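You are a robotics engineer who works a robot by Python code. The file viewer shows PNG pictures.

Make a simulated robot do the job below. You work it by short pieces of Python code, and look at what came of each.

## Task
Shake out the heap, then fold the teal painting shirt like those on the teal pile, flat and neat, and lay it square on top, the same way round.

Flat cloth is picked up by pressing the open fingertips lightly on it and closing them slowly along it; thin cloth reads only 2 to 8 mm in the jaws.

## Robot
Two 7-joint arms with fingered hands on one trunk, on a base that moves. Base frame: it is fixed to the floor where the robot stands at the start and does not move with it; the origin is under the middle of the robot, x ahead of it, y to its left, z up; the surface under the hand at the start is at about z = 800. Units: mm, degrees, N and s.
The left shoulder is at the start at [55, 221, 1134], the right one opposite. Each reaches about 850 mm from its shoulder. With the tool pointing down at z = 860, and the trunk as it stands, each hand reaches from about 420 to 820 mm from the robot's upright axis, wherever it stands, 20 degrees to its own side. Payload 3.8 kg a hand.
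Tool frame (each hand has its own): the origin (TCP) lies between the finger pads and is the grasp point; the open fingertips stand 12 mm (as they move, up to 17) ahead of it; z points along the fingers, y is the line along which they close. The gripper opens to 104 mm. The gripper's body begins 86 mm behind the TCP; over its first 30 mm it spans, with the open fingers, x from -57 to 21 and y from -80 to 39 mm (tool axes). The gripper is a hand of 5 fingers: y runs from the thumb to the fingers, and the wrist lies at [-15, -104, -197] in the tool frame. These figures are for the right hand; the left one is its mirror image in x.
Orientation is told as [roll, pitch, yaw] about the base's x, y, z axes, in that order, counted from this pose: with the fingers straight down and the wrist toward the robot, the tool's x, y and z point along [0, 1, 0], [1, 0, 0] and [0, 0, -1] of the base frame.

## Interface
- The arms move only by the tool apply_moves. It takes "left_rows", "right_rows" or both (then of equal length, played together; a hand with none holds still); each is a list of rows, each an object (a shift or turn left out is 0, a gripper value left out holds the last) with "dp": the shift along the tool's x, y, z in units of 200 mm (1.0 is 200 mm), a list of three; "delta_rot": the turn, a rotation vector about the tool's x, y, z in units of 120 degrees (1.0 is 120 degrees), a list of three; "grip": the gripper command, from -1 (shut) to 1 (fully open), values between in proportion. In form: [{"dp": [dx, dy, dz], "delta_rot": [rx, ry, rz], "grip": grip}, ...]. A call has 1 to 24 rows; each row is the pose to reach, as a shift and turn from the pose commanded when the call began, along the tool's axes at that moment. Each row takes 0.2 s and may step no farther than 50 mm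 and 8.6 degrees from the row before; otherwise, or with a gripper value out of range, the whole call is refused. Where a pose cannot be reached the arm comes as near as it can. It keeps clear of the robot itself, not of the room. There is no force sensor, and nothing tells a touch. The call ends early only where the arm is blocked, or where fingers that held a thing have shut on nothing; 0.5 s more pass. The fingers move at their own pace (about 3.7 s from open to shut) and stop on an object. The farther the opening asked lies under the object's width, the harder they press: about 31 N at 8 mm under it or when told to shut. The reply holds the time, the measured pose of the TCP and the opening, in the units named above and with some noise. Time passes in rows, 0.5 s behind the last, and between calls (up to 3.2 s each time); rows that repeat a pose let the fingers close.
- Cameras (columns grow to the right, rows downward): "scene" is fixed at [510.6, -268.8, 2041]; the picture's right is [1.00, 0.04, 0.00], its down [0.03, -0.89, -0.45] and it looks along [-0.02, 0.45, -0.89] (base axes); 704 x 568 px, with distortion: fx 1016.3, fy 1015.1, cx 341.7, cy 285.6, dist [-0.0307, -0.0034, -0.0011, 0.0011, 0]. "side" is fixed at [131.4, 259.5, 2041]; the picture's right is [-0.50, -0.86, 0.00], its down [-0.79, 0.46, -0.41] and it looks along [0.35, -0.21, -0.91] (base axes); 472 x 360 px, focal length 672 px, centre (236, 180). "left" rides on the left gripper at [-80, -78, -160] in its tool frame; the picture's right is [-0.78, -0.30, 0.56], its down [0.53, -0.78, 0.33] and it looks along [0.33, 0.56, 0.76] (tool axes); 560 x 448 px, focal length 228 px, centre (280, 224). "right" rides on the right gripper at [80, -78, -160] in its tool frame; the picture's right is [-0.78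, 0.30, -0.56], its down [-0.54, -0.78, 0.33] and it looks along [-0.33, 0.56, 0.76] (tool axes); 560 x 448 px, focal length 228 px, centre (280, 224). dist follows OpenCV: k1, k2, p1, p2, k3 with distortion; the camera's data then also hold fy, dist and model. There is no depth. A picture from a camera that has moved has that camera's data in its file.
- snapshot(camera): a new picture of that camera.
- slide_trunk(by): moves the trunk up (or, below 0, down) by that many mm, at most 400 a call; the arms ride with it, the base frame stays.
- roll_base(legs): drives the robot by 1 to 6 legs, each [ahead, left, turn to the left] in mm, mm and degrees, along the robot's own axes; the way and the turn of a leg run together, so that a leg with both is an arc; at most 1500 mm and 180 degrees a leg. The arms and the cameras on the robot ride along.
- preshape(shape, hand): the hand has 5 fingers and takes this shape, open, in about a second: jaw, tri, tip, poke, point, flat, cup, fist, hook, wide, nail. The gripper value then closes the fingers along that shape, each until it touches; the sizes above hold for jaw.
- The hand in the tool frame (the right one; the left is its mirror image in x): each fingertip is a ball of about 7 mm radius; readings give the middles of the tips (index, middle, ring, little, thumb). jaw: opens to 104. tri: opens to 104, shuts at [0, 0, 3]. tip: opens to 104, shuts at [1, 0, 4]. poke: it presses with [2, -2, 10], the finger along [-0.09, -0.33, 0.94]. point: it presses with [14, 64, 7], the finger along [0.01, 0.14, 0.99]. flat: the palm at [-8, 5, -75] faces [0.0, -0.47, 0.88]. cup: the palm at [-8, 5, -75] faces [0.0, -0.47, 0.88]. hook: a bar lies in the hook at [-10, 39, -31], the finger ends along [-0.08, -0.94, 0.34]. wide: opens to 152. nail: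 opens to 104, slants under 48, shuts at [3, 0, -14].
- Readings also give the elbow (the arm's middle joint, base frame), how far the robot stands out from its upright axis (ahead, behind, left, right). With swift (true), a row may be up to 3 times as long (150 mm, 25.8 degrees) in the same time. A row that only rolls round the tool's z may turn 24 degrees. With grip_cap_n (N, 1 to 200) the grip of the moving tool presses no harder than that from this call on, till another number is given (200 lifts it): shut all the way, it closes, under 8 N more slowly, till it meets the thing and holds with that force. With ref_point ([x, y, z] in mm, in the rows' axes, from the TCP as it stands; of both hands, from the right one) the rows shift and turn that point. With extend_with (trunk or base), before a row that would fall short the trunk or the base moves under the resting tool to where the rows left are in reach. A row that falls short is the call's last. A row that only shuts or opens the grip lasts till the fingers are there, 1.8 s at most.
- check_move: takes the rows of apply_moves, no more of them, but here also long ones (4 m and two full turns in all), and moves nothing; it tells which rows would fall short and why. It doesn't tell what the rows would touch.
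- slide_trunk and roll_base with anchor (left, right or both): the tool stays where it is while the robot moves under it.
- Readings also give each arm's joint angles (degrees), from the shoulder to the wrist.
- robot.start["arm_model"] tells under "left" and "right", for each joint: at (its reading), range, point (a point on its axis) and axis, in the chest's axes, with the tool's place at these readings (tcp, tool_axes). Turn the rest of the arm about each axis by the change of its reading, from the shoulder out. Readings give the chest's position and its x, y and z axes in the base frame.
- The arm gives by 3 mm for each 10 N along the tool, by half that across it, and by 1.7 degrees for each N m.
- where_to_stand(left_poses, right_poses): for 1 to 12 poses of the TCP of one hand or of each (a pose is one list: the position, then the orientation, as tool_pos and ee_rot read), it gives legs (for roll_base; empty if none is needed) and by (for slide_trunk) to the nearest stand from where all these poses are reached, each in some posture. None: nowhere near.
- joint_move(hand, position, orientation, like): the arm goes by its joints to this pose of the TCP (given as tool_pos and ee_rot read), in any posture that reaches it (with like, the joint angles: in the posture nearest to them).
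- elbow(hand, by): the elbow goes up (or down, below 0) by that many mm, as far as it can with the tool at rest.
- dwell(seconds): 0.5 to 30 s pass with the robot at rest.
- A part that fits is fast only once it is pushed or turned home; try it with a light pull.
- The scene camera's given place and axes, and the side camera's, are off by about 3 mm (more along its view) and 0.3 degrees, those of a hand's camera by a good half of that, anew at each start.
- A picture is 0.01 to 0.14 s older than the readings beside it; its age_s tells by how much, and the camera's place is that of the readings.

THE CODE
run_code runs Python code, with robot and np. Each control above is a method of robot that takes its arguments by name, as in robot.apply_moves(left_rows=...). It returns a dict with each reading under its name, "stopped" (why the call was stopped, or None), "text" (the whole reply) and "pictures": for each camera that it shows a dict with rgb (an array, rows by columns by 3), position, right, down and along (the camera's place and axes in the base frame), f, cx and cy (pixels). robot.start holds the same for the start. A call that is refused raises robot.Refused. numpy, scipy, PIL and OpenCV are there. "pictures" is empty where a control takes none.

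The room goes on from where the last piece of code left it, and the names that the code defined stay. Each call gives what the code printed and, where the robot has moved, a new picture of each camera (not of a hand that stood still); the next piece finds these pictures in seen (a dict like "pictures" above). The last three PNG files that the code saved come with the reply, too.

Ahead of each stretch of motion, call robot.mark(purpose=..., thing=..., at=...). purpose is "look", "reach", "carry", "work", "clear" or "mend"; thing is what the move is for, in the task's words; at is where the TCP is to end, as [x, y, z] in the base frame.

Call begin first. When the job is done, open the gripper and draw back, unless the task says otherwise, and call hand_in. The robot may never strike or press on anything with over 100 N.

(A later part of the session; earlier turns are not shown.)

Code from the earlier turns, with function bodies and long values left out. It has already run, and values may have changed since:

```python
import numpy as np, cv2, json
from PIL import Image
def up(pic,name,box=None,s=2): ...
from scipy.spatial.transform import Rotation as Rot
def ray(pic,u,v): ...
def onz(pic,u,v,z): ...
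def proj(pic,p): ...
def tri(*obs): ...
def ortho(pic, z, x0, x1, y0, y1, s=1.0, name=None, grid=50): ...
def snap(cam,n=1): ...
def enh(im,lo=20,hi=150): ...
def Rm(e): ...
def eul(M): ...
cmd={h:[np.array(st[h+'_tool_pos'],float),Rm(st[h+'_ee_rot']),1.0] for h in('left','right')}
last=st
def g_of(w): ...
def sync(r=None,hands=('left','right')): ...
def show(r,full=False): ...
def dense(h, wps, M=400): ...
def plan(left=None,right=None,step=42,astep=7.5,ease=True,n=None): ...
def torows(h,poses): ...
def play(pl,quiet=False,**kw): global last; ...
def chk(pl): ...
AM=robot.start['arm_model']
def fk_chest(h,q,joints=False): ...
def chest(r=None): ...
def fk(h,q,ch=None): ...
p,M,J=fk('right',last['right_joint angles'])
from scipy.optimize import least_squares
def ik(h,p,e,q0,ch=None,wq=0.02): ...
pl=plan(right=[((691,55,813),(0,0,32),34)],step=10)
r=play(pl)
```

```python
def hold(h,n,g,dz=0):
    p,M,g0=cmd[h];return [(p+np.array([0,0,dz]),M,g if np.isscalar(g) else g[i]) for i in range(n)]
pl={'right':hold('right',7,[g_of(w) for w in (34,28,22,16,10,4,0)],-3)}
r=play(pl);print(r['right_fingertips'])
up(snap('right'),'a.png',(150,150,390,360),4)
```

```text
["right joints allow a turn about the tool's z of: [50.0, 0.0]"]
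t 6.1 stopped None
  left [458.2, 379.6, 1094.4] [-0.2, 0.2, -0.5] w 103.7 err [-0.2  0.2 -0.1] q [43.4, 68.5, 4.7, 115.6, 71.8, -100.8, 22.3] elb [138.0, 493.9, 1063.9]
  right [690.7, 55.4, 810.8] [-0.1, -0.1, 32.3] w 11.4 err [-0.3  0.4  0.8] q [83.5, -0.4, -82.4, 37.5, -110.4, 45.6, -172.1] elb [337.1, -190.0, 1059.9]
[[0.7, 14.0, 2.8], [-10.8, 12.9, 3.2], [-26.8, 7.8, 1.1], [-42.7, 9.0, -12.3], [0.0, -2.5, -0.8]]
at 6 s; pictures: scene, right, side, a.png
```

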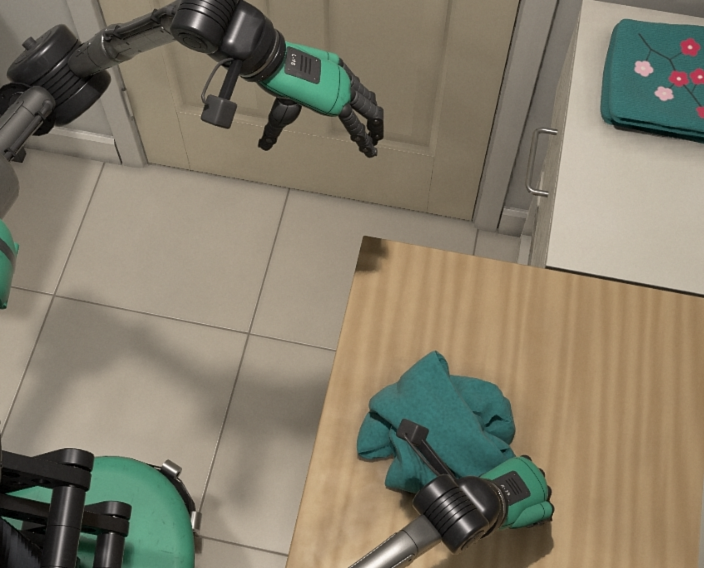

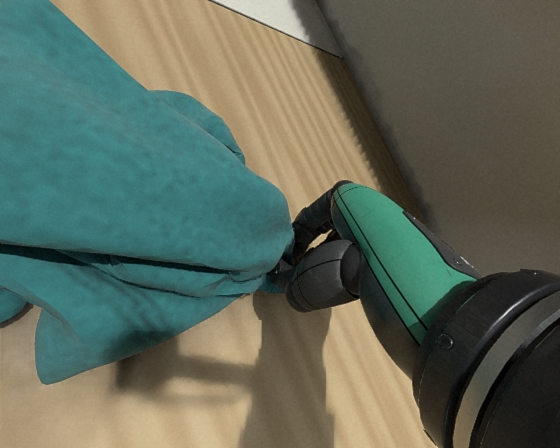

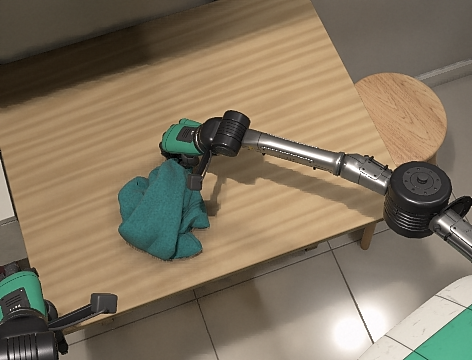

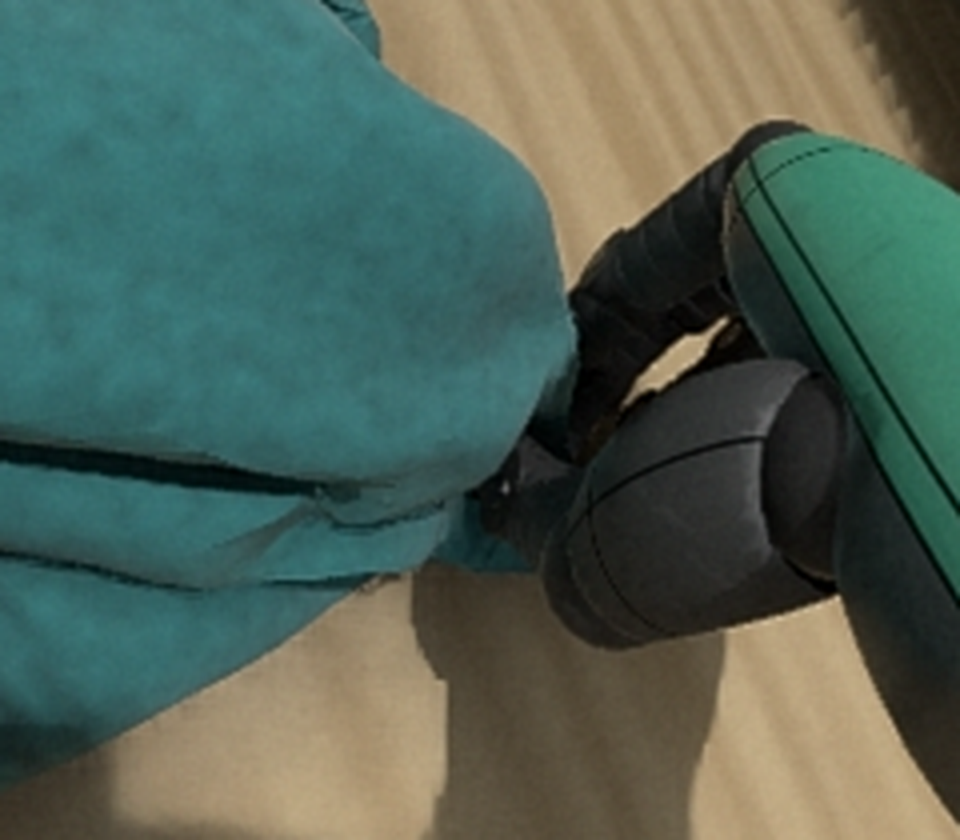

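```python
pl=plan(right=[((680,65,900),(0,-5,30),0),((640,90,1150),(0,-30,27),0),((620,90,1400),(0,-55,25),0)])
r=chk(pl)
if 'every row is in reach' in r['text']:
    robot.mark(purpose='work',thing='heap: lift and shake out',at=[620,90,1400])
    r=play(pl);print(r['right_fingertips'])
```

```text
16 rows: every row is in reach
right fingertips at the last pose, as now bent (base frame): [[629.0, 95.0, 1410.0], [633.0, 84.0, 1409.0], [636.0, 68.0, 1406.0], [633.0, 49.0, 1414.0], [618.0, 89.0, 1399.0]]
["right joints allow a turn about the tool's z of: [90.0, -20.0]"]
t 9.9 stopped None
  left [458.7, 379.5, 1094.1] [-0.2, 0.2, -0.5] w 103.7 err [ 0.3  0.1 -0.4] q [43.4, 68.5, 4.7, 115.6, 71.8, -100.8, 22.3] elb [138.0, 493.9, 1063.9]
  right [619.8, 90.2, 1400.1] [-0.3, -54.9, 25.3] w 5.9 err [-0.2  0.2  0.1] q [119.6, 15.2, -65.2, 79.4, -139.8, 54.6, -129.0] elb [321.0, -272.1, 1246.8]
[[4.3, 13.8, 5.2], [-11.2, 12.1, 3.3], [-26.8, 5.4, 0.5], [-42.9, 7.0, -12.2], [0.7, 0.1, -0.7]]
at 10 s; pictures: scene, right, side
```

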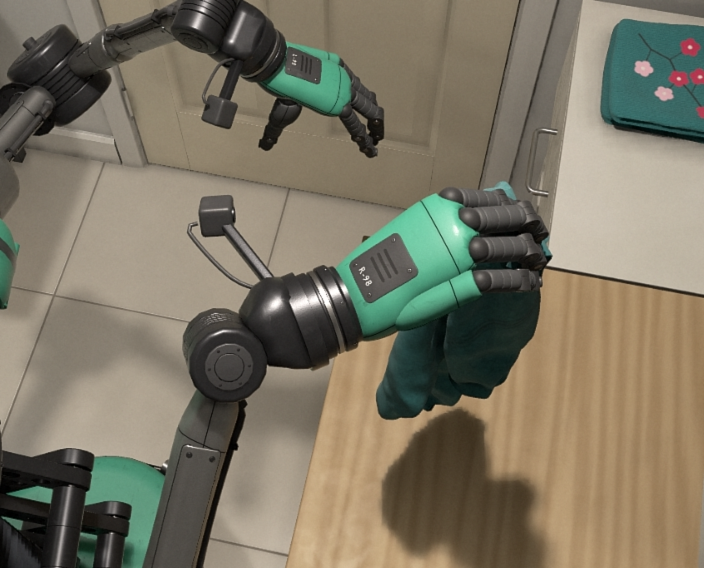

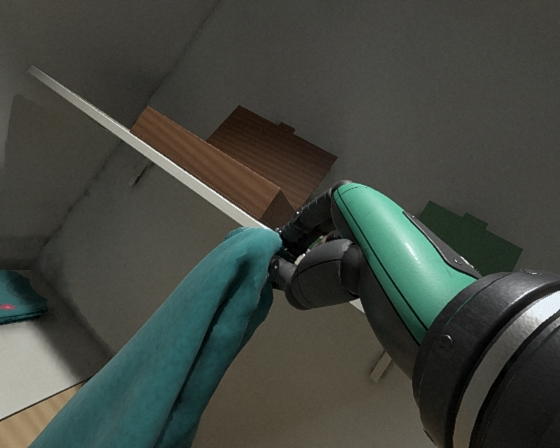

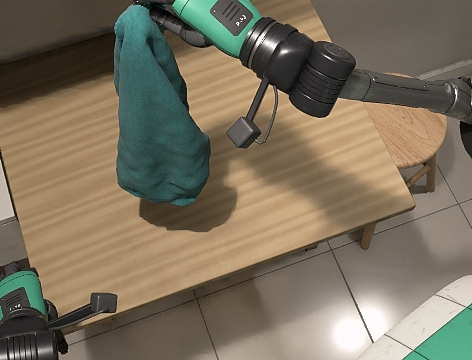

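```python
S=snap('scene',2);D=snap('side',3);L=snap('left',3);R=snap('right',2)
up(L,'a.png',(280,0,560,260),4)
up(D,'b.png',(80,0,260,240),5)
up(S,'c.png',(350,170,570,440),4)
```

```text
at 12 s; pictures: a.png, b.png, c.png
```

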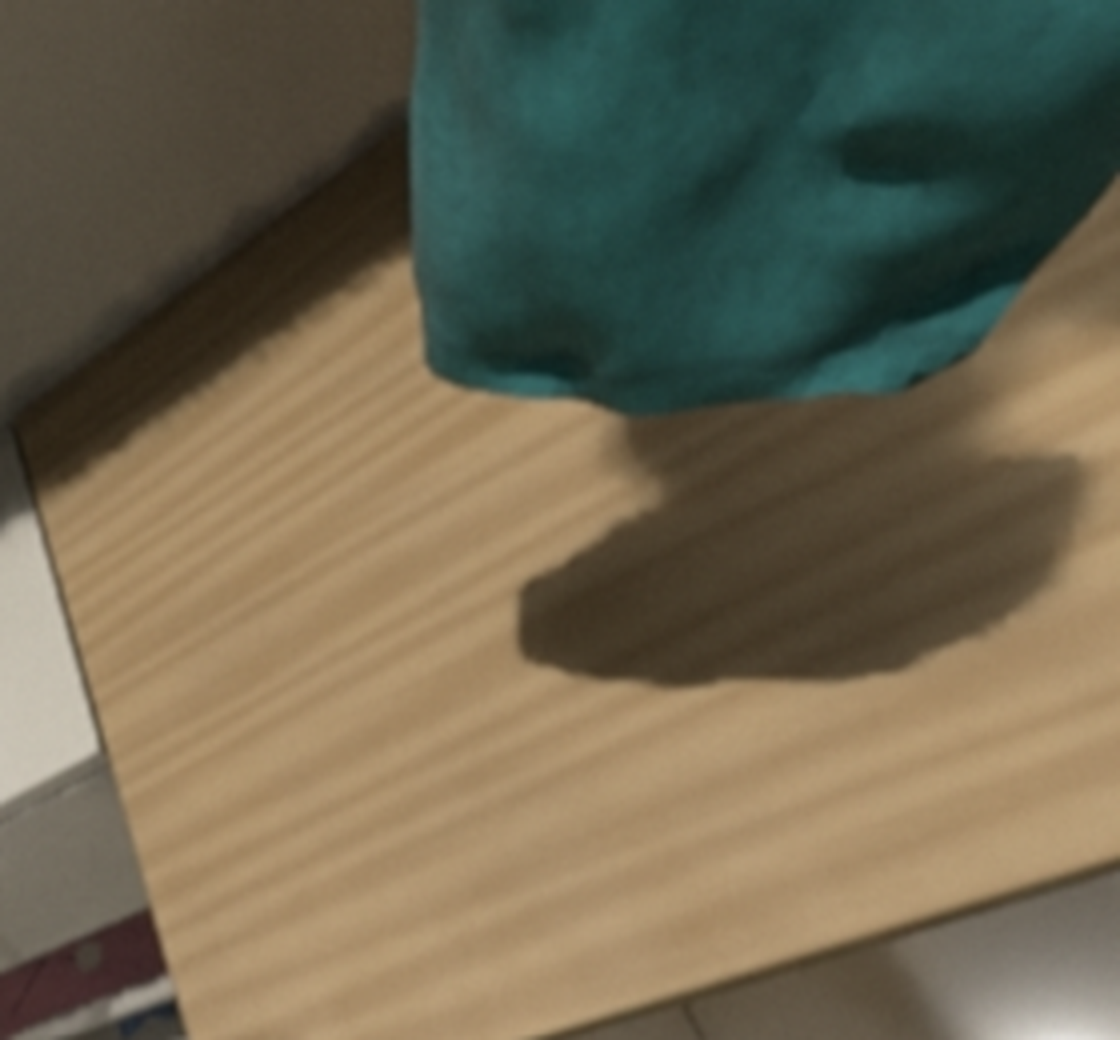

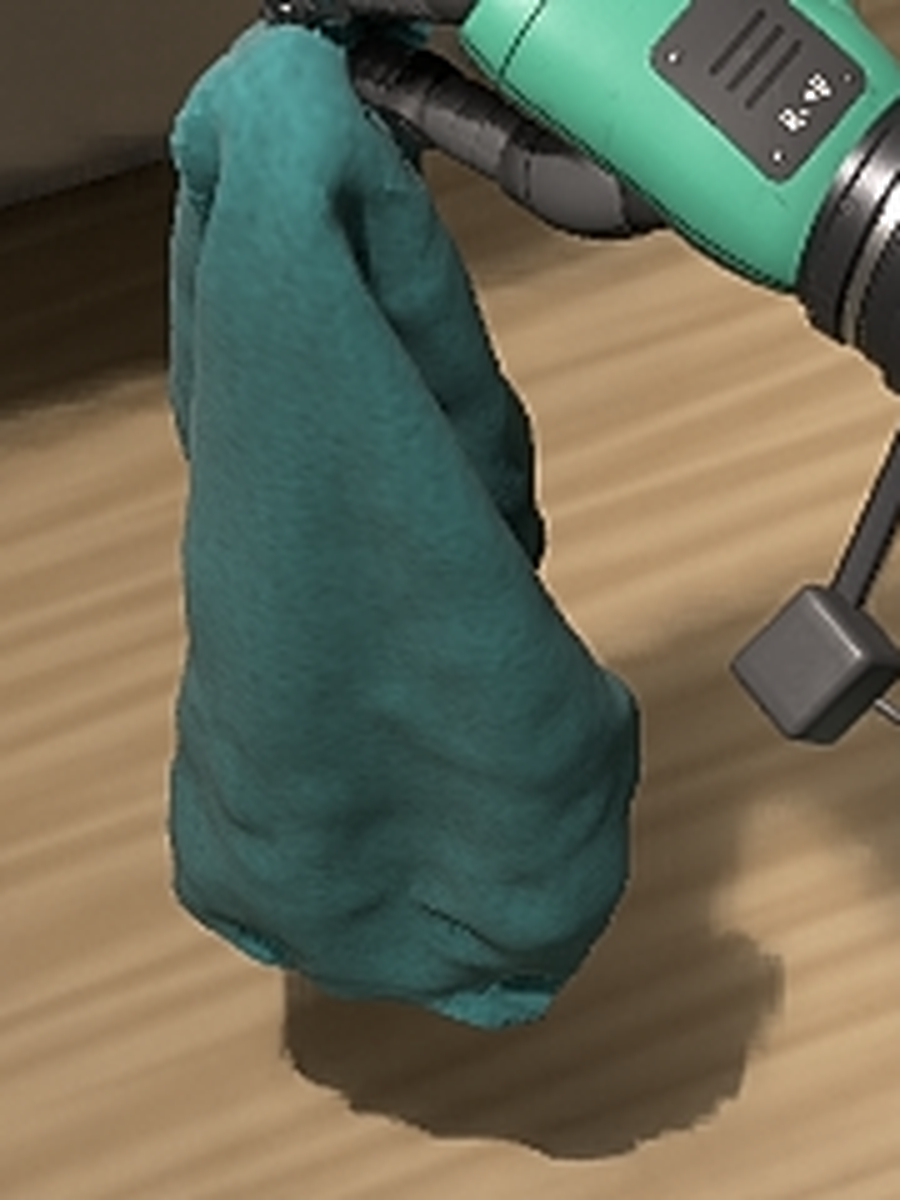

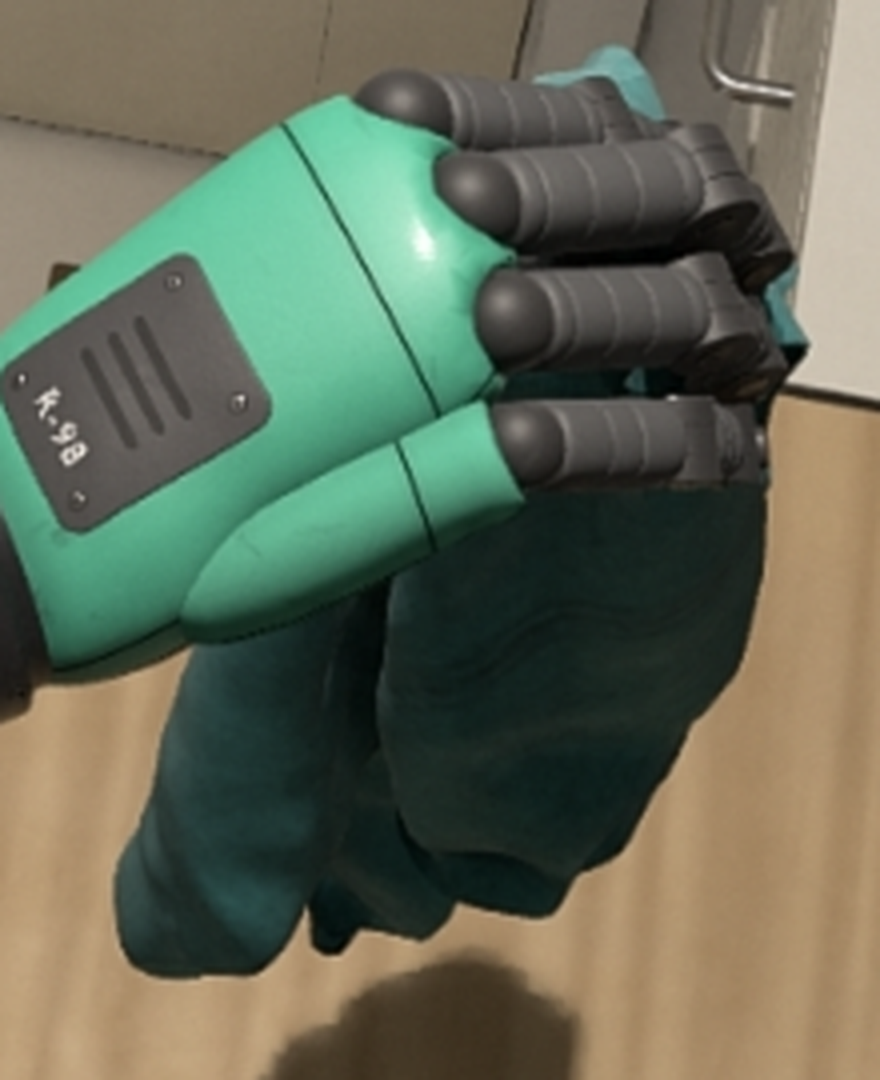

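```python
def gam(p,g=0.6,k=1.0):
    im=p['rgb'] if isinstance(p,dict) else p
    return (np.clip(k*im/255.,0,1)**g*255).astype(np.uint8)
print(tri((L,387,92),(D,116,180)),tri((L,523,88),(D,190,203)),tri((L,523,88),(D,190,203),(S,385,413)))
S=snap('scene',6);D=snap('side',6);L=snap('left',6)
up(gam(L,0.7,1.3),'a.png',None,2)
up(enh(D['rgb'],40,130),'b.png',(80,0,260,240),5)
up(enh(S['rgb'],15,70),'c.png',(350,230,570,440),5)
```

```text
(array([ 626.2,  201.5, 1019.8]), [0.6, 0.6]) (array([540. , 111.3, 990.4]), [0.3, 0.3]) (array([543.2, 109.1, 985.2]), [1.2, 1.9, 1.3])
at 12 s; pictures: a.png, b.png, c.png
```

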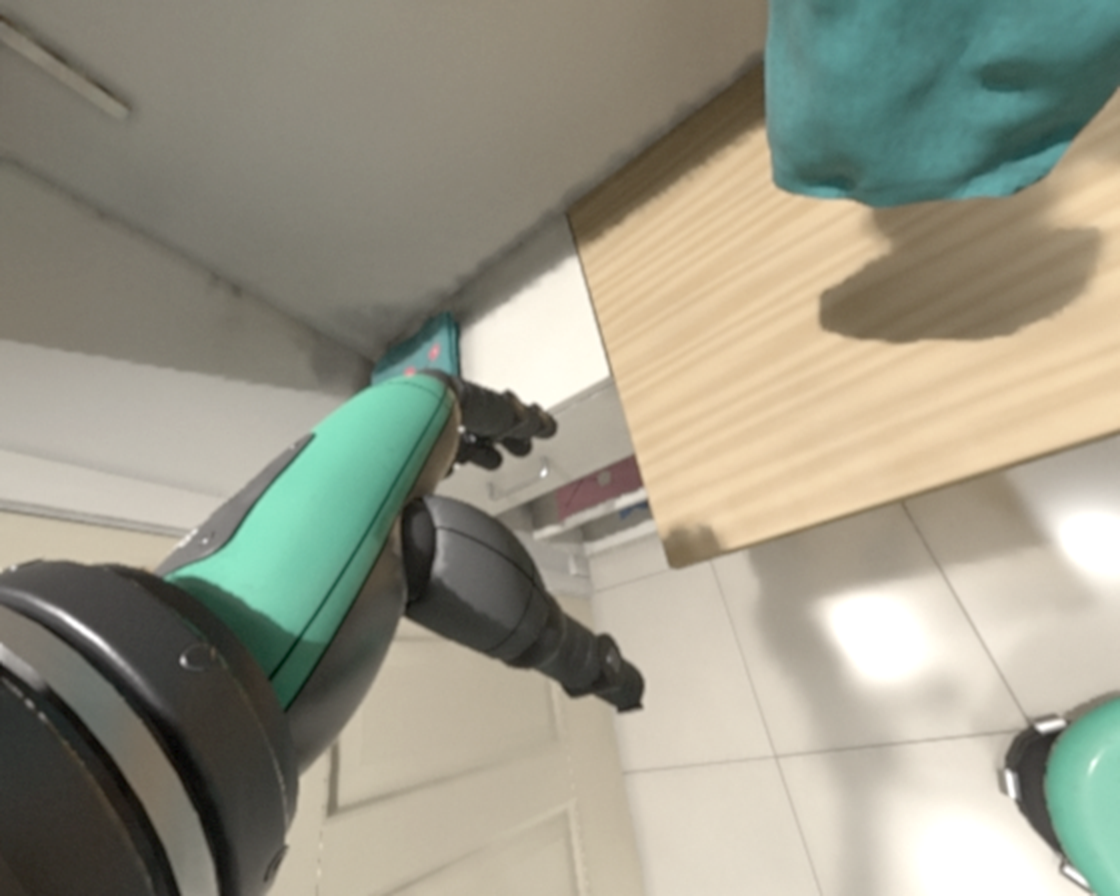

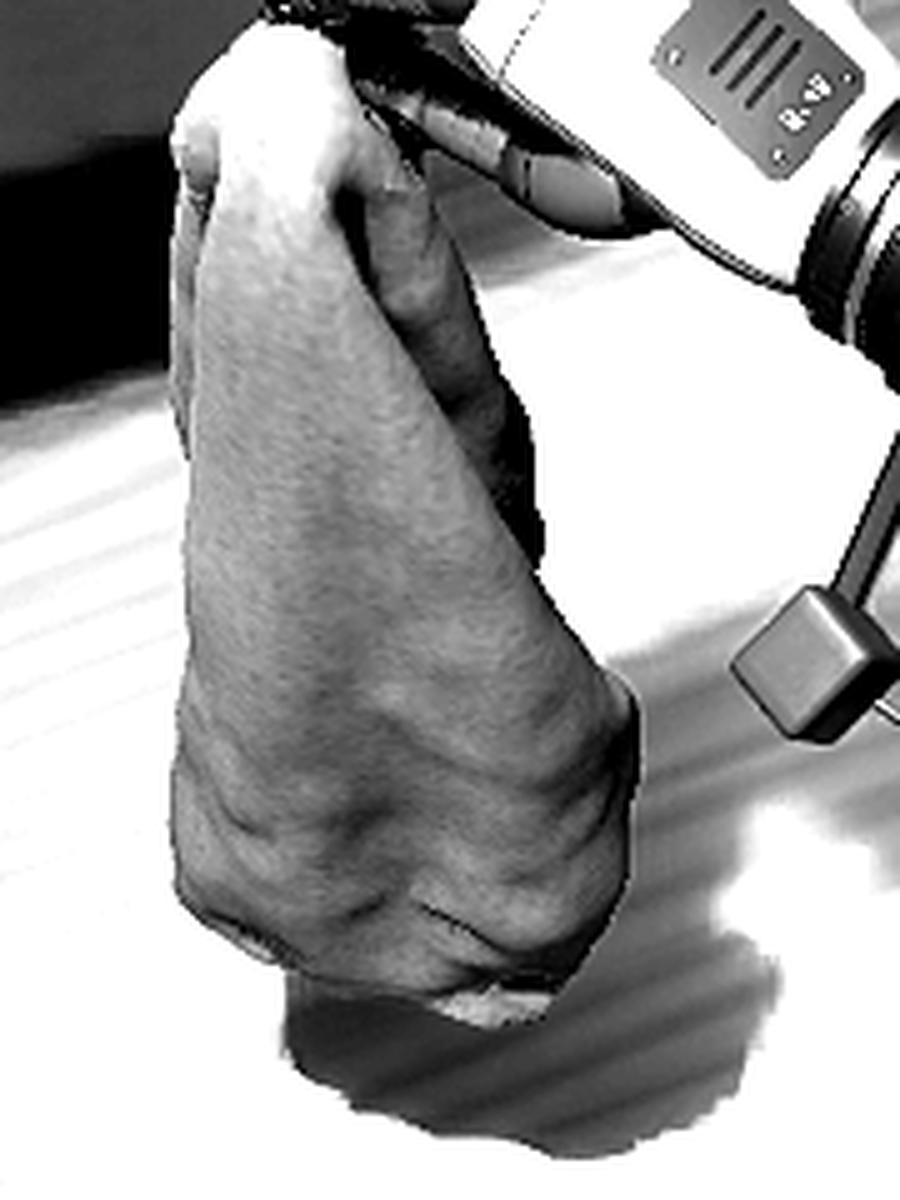

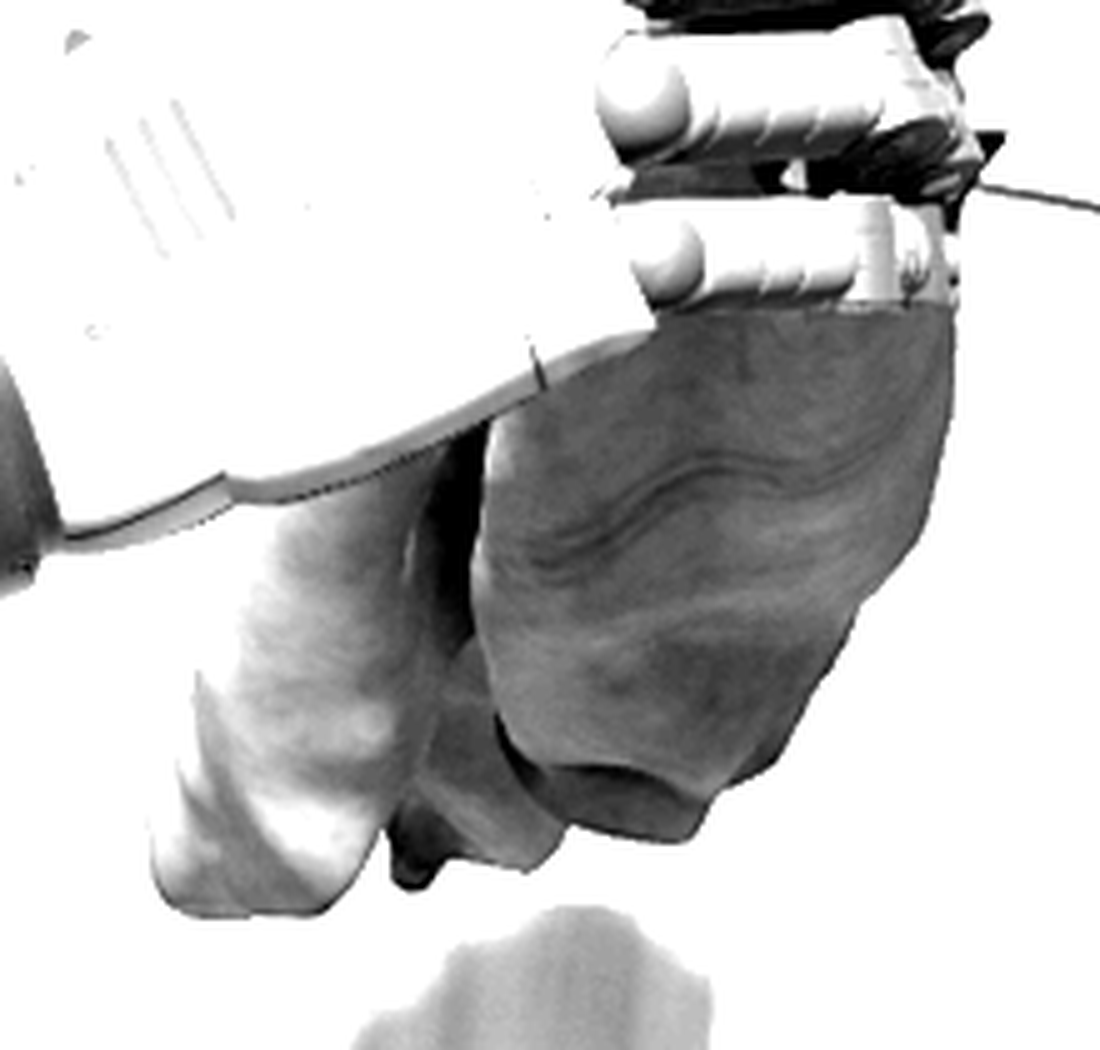

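```python
p,M,g=cmd['right']
sh=[(0,0,60),(0,0,-50),(0,0,70),(0,0,-50),(0,0,70),(0,0,-50),(0,0,20),(0,0,30)]
pl={'right':[(p+np.array(d,float),M,g) for d in sh]}
r=chk(pl)
robot.mark(purpose='work',thing='heap: shake out',at=[620,90,1430])
r=play(pl,swift=True)
L=snap('left',2);up(gam(L,0.7,1.3),'a.png',None,1.5)
```

```text
8 rows: every row is in reach
right fingertips at the last pose, as now bent (base frame): [[629.0, 99.0, 1439.0], [633.0, 84.0, 1438.0], [634.0, 67.0, 1434.0], [632.0, 49.0, 1443.0], [618.0, 90.0, 1430.0]]
["right joints allow a turn about the tool's z of: [80.0, -20.0]"]
t 14.7 stopped None
  left [458.8, 379.3, 1094.2] [-0.2, 0.2, -0.5] w 103.7 err [ 0.4 -0.1 -0.3] q [43.4, 68.6, 4.7, 115.6, 71.8, -100.7, 22.3] elb [138.0, 493.9, 1063.9]
  right [618.8, 90.2, 1429.9] [-0.2, -55.0, 25.2] w 5.9 err [-1.2  0.2 -0.1] q [123.4, 12.9, -64.9, 73.7, -135.9, 54.2, -132.2] elb [314.2, -259.8, 1265.1]
at 15 s; pictures: scene, right, side, a.png
```

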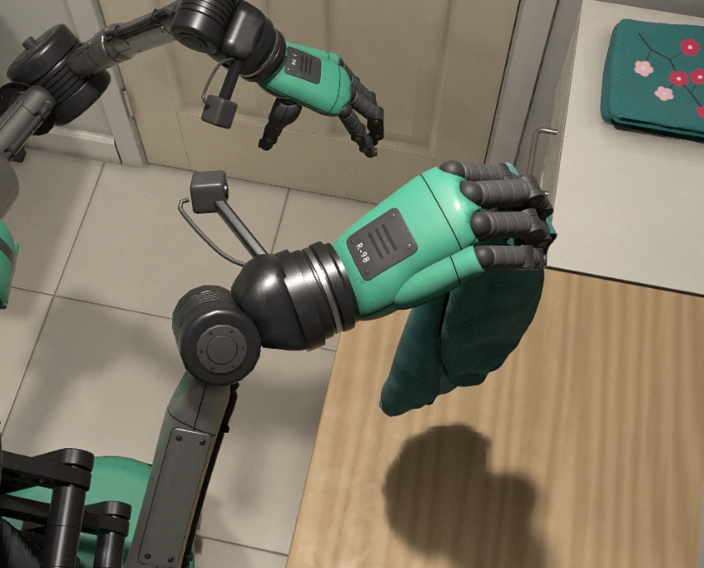

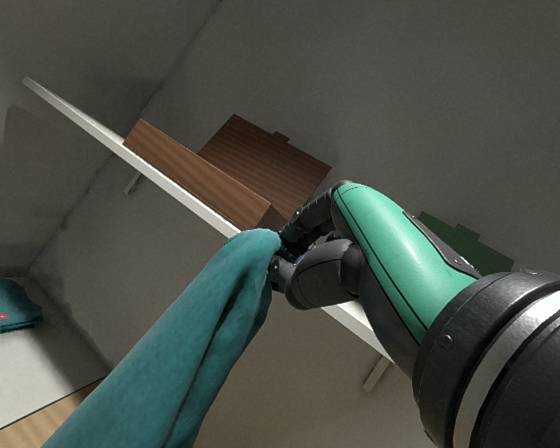

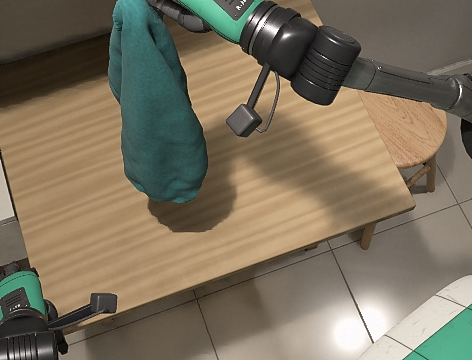

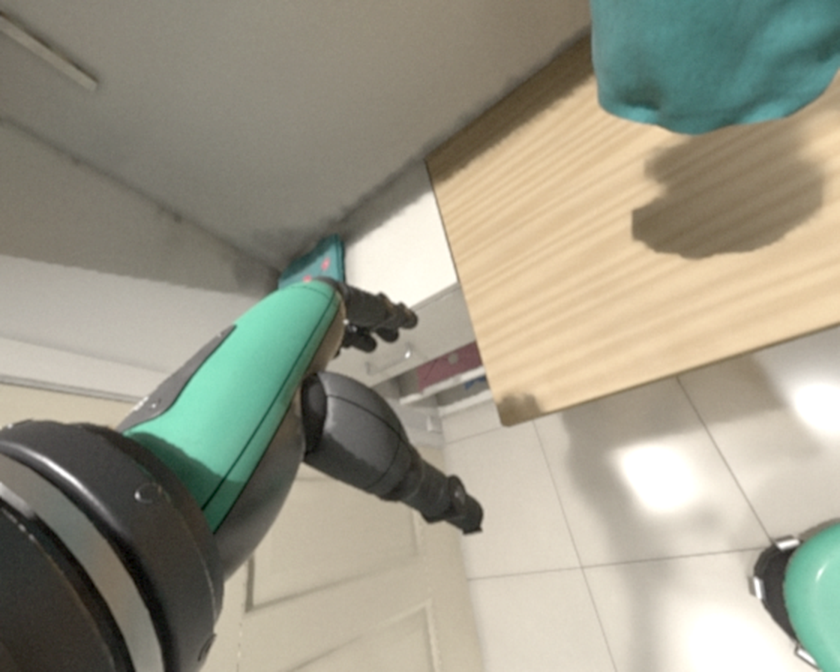

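```python
def Rzx(z,x):
    z=np.array(z,float);z/=np.linalg.norm(z);x=np.array(x,float);x-=z*(x@z);x/=np.linalg.norm(x);return np.column_stack([x,np.cross(z,x),z])
def shake_pose(h,head,el=0):
    z=[np.cos(np.radians(head))*np.cos(np.radians(el)),np.sin(np.radians(head))*np.cos(np.radians(el)),np.sin(np.radians(el))]
    return Rzx(z,[0,0,-1 if h=='left' else 1])
CAM={'left':(np.array([-80,-78,-160.]),np.array([[-0.78,-0.30,0.56],[0.53,-0.78,0.33],[0.33,0.56,0.76]])),
     'right':(np.array([80,-78,-160.]),np.array([[-0.78,0.30,-0.56],[-0.54,-0.78,0.33],[-0.33,0.56,0.76]]))}
def vcam(h,p,M):
    o,A=CAM[h];return dict(position=np.array(p)+M@o,right=M@A[0],down=M@A[1],along=M@A[2],f=227.6,cx=280,cy=224)
for p,hd,el in [((480,280,1100),-65,0),((480,260,1080),-60,-10),((470,270,1100),-60,-15)]:
    M=shake_pose('left',hd,el);c=vcam('left',p,M)
    print(c['position'].round(),proj(c,[[620,90,1430],[620,90,1200],[626,200,1040],[540,110,1000],[620,0,1100]]).round().tolist(),ik('left',np.array(p,float),M,np.array(last['left_joint angles'])))
pl=plan(left=[((480,270,1090),shake_pose('left',-60,-10),70)]);chk(pl);
```

```text
[ 342.  392. 1180.] [[581.0, 144.0], [405.0, 237.0], [282.0, 245.0], [300.0, 328.0], [372.0, 293.0]] (array([ 13.8,  10.8,  36.2, 129.9,  73.8, -70.2,  54.3]), 0.0)
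[ 341.  345. 1187.] [[704.0, 60.0], [445.0, 215.0], [302.0, 231.0], [327.0, 319.0], [413.0, 283.0]] (array([ 11.4,  11.2,  31.9, 136.6,  60.2, -72. ,  58.5]), 0.0)
[ 336.  347. 1219.] [[708.0, 45.0], [443.0, 213.0], [305.0, 235.0], [331.0, 317.0], [417.0, 279.0]] (array([ 15.8,  16.2,  33.9, 137.6,  60.2, -79.8,  62.1]), 0.0)
13 rows: every row is in reach
left fingertips at the last pose, as now bent (base frame): [[532.0, 296.0, 1096.0], [532.0, 298.0, 1079.0], [529.0, 304.0, 1063.0], [516.0, 321.0, 1051.0], [430.0, 239.0, 1090.0]]
at 16 s; pictures: scene, side
```

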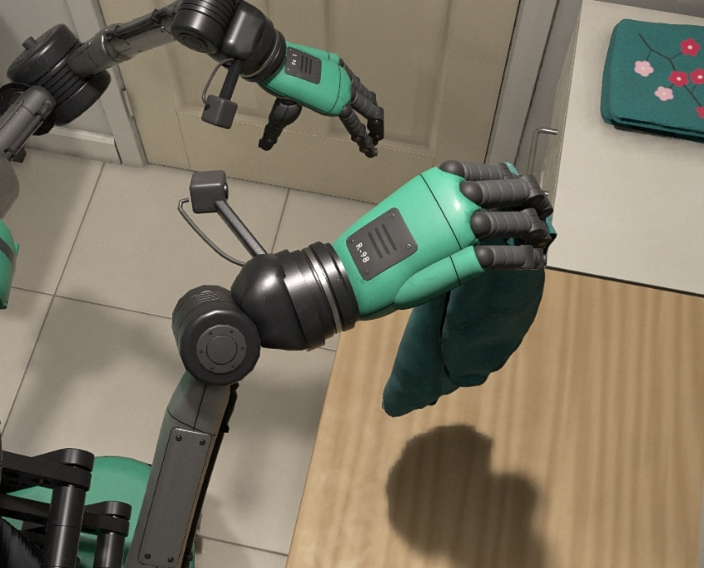

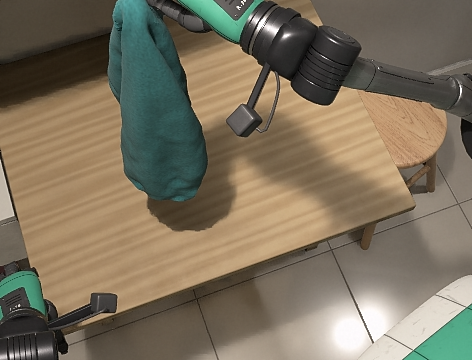

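```python
S=snap('scene',8);D=snap('side',6);R=snap('right',6)
up(enh(S['rgb'],15,70),'c.png',(350,230,570,440),5)
up(gam(R,0.7,1.8),'a.png',(20,200,340,448),3.5)
up(gam(D,0.8,1.5),'b.png',(80,0,260,240),4)
```

```text
at 16 s; pictures: c.png, a.png, b.png
```

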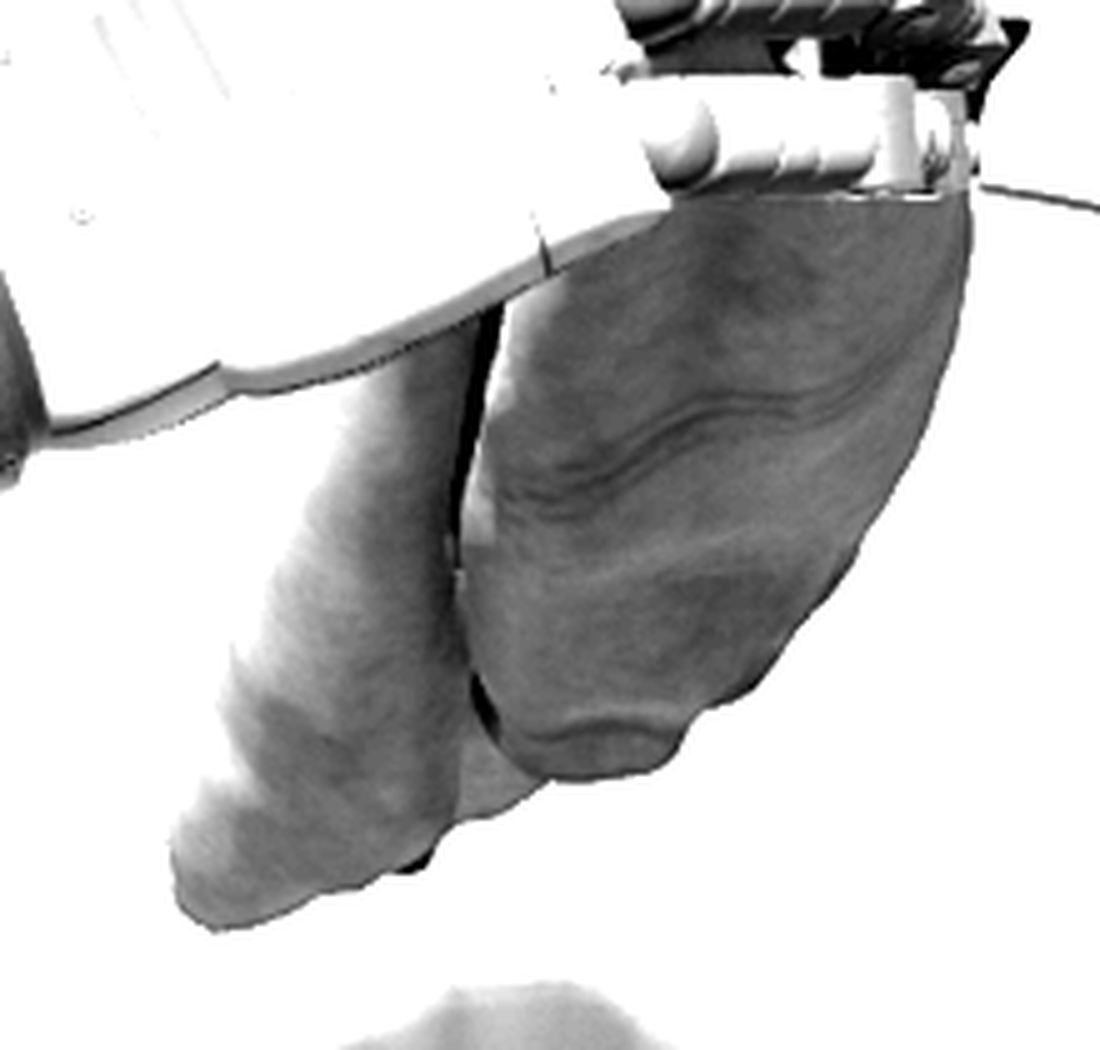

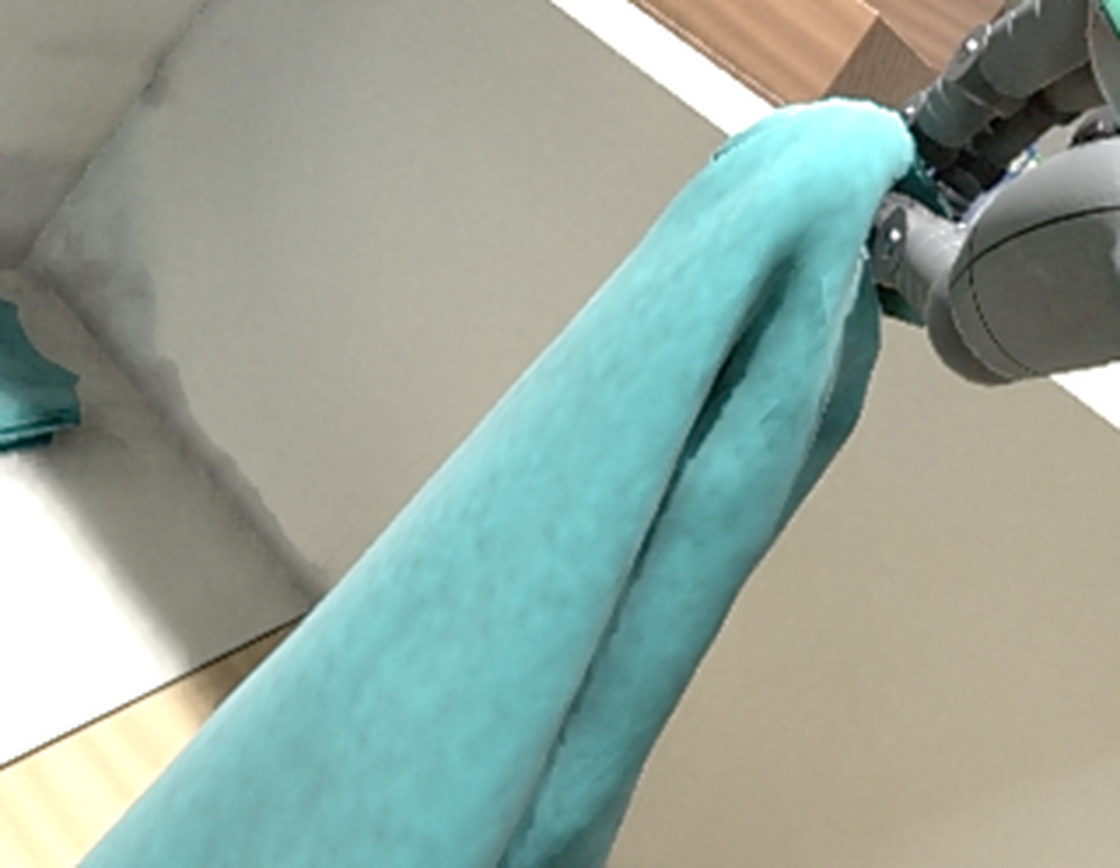

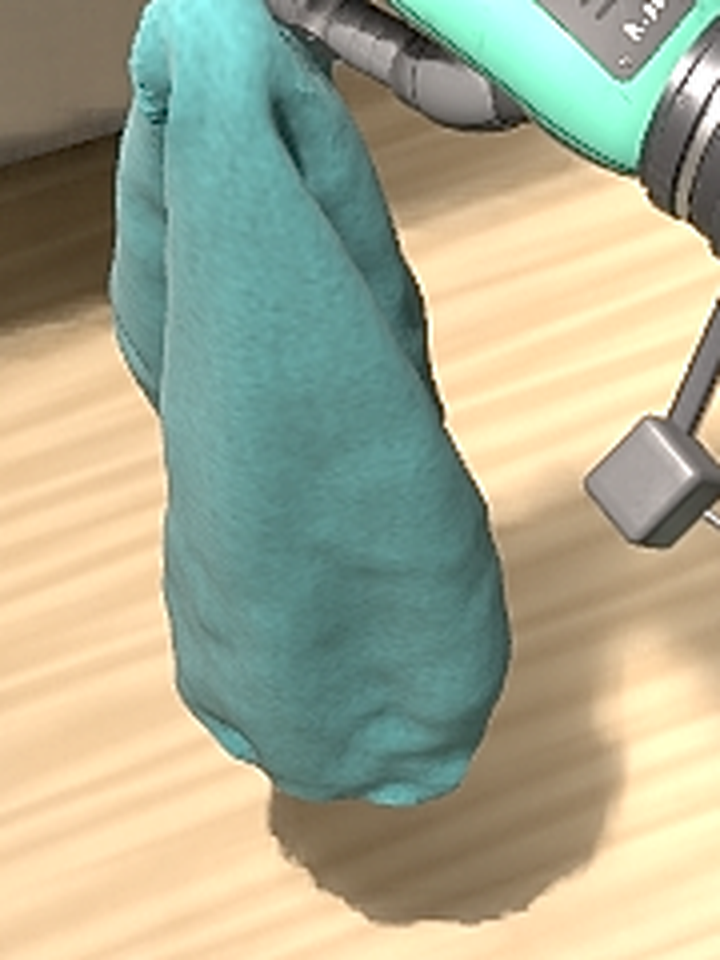

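```python
for p,e in [((620,40,1400),(0,-55,-45)),((620,0,1400),(0,-55,-45)),((620,0,1400),(0,-65,-35)),((640,-30,1400),(0,-55,-50))]:
    print(p,e,ik('right',np.array(p,float),e,np.array(last['right_joint angles'])))
    chk(plan(right=[(p,e,0)]))
```

```text
(620, 40, 1400) (0, -55, -45) (array([ 135.5,  -23. ,  -90. ,   30.7, -156.4,   98.4, -111. ]), 16.8)
11 rows: right hand would fall short: row 10, 11 (row 10: joint 2 at its end (1 is at the shoulder); short by 4.0 mm and 5.0 degrees; the last pose is in reach with the trunk moved by 150.0 mm; with extend_with the robot looks for a place from which the rows are in reach)
right fingertips at the last pose, as now bent (base frame): [[631.0, 34.0, 1409.0], [619.0, 25.0, 1408.0], [602.0, 19.0, 1404.0], [585.0, 14.0, 1413.0], [619.0, 42.0, 1400.0]]
(620, 0, 1400) (0, -55, -45) (array([ 134.8,  -22.1,  -88.1,   27.5, -158.9,   99.2, -113.8]), 0.0)
11 rows: every row is in reach
right fingertips at the last pose, as now bent (base frame): [[631.0, -6.0, 1409.0], [619.0, -15.0, 1408.0], [602.0, -21.0, 1404.0], [585.0, -26.0, 1413.0], [619.0, 2.0, 1400.0]]
(620, 0, 1400) (0, -65, -35) (array([ 133. ,   -4.3,  -89.6,   61. , -164. ,  100.7, -106.8]), 0.0)
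10 rows: every row is in reach
right fingertips at the last pose, as now bent (base frame): [[630.0, -3.0, 1411.0], [620.0, -14.0, 1409.0], [606.0, -23.0, 1405.0], [588.0, -31.0, 1412.0], [619.0, 2.0, 1400.0]]
(640, -30, 1400) (0, -55, -50) (array([ 133.2,  -23. ,  -89.9,   20.7, -160.5,   96.1, -114.3]), 5.4)
12 rows: right hand would fall short: row 12 (row 12: joint 2 at its end (1 is at the shoulder); short by 4.0 mm and 3.0 degrees; the last pose is in reach with the trunk moved by 50.0 mm; with extend_with the robot looks for a place from which the rows are in reach)
right fingertips at the last pose, as now bent (base frame): [[650.0, -37.0, 1409.0], [638.0, -45.0, 1408.0], [621.0, -50.0, 1404.0], [603.0, -53.0, 1413.0], [639.0, -28.0, 1400.0]]
at 16 s; pictures: scene, side
```

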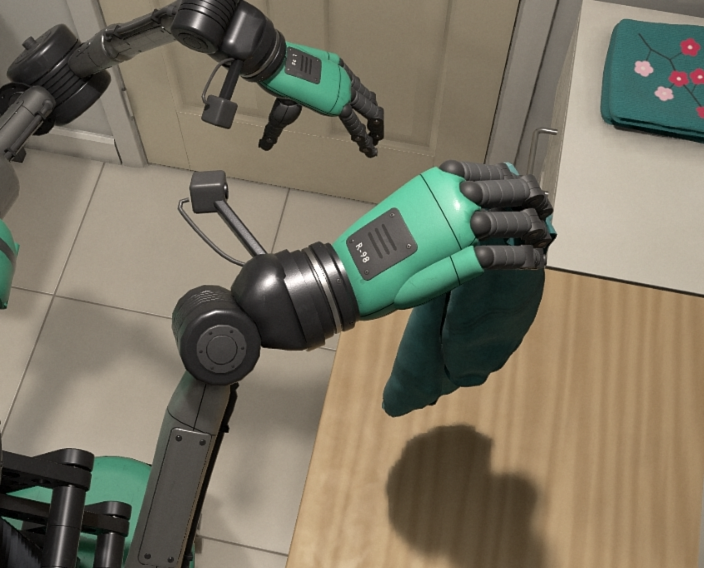

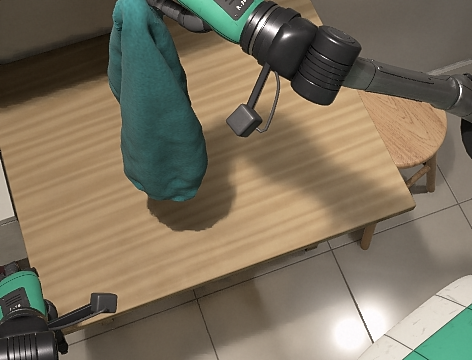

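```python
pL=(470,200,1110);ML=shake_pose('left',-65,0)
c=vcam('left',pL,ML);print(c['position'],proj(c,[[620,-10,1380],[620,-10,1200],[626,100,980],[540,-10,950],[620,-100,1050]]).round().tolist())
pl=plan(left=[(pL,ML,70)],right=[((620,-10,1380),(0,-60,-40),0)]);r=chk(pl)
if 'every row is in reach' in r['text']:
    robot.mark(purpose='reach',thing='teal painting shirt: second grip',at=list(pL))
    r=play(pl)
```

```text
[ 331.68907073  312.04502151 1190.        ] [[522.0, 180.0], [401.0, 244.0], [258.0, 267.0], [286.0, 345.0], [349.0, 306.0]]
14 rows: every row is in reach
left fingertips at the last pose, as now bent (base frame): [[524.0, 222.0, 1116.0], [525.0, 221.0, 1099.0], [524.0, 225.0, 1082.0], [513.0, 241.0, 1067.0], [417.0, 173.0, 1110.0]]
right fingertips at the last pose, as now bent (base frame): [[631.0, -14.0, 1390.0], [620.0, -24.0, 1389.0], [604.0, -32.0, 1385.0], [587.0, -39.0, 1392.0], [619.0, -8.0, 1380.0]]
["left joints allow a turn about the tool's z of: [220.0, -110.0]", "right joints allow a turn about the tool's z of: [20.0, -70.0]"]
t 19.9 stopped None
  left [470.6, 200.2, 1110.0] [-90.0, 0.1, 25.0] w 72.8 err [0.6 0.2 0. ] q [7.5, 12.9, 23.5, 140.9, 62.0, -60.3, 66.7] elb [75.1, 298.0, 850.9]
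  right [619.5, -9.9, 1379.6] [0.2, -59.9, -40.4] w 5.7 err [-0.5  0.1 -0.4] q [139.3, -7.6, -100.9, 56.1, -147.4, 102.2, -101.4] elb [276.1, -154.1, 1314.1]
at 20 s; pictures: scene, right, left, side
```

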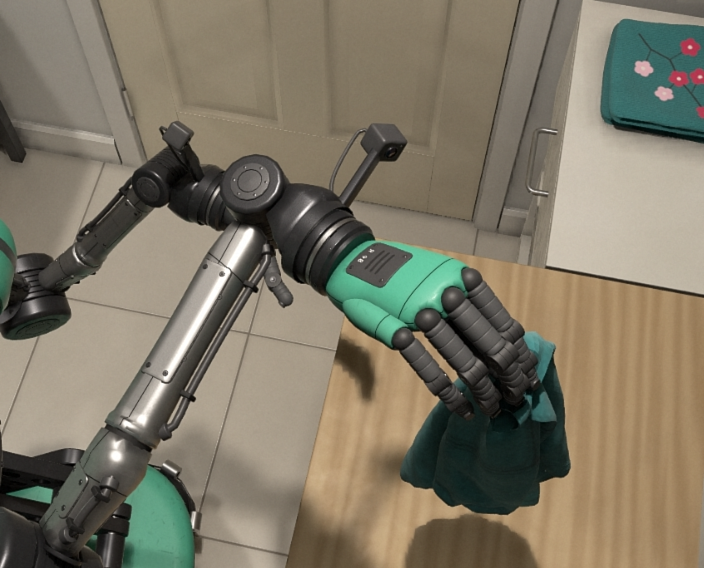

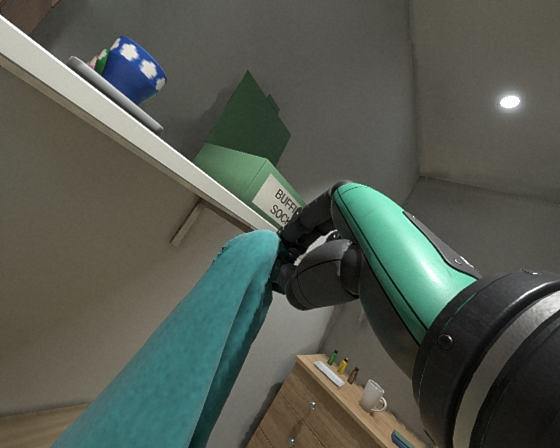

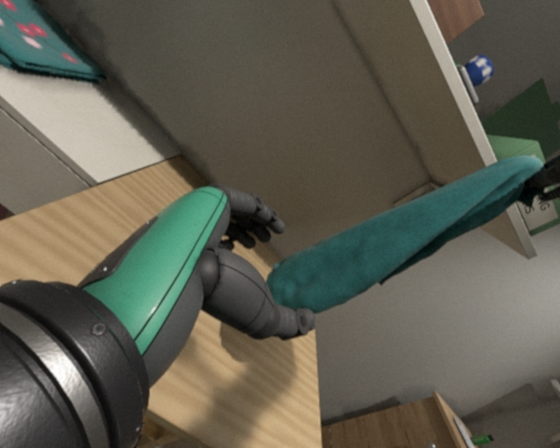

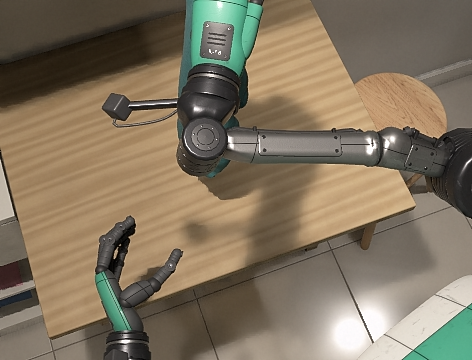

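```python
S=snap('scene',8);L=snap('left',8)
up(gam(S,0.7,2.0),'a.png',(385,315,590,530),5)
def view(pic,target,f=700,size=(700,1000),name=None,g=None):
    o=np.array(pic['position']);a=np.array(target,float)-o;a/=np.linalg.norm(a)
    r_=np.cross(a,[0,0,1.]);r_/=np.linalg.norm(r_);d=np.cross(a,r_)
    U,V=np.meshgrid(np.arange(size[0])-size[0]/2,np.arange(size[1])-size[1]/2)
    dirs=a+U[...,None]/f*r_+V[...,None]/f*d
    uv=proj(pic,(o+dirs*100).reshape(-1,3)).reshape(size[1],size[0],2).astype(np.float32)
    im=cv2.remap(pic['rgb'],uv[...,0],uv[...,1],cv2.INTER_CUBIC)
    if g: im=gam(im,*g)
    if name: Image.fromarray(im).save(name)
    return dict(position=o,right=r_,down=d,along=a,f=f,cx=size[0]/2,cy=size[1]/2,rgb=im)
V=view(L,(620,0,1170),800,(700,1000),'b.png',(0.7,1.8))
up(gam(L,0.7,1.5),'c.png',(0,0,160,120),6)
```

```text
at 26 s; pictures: a.png, b.png, c.png
```

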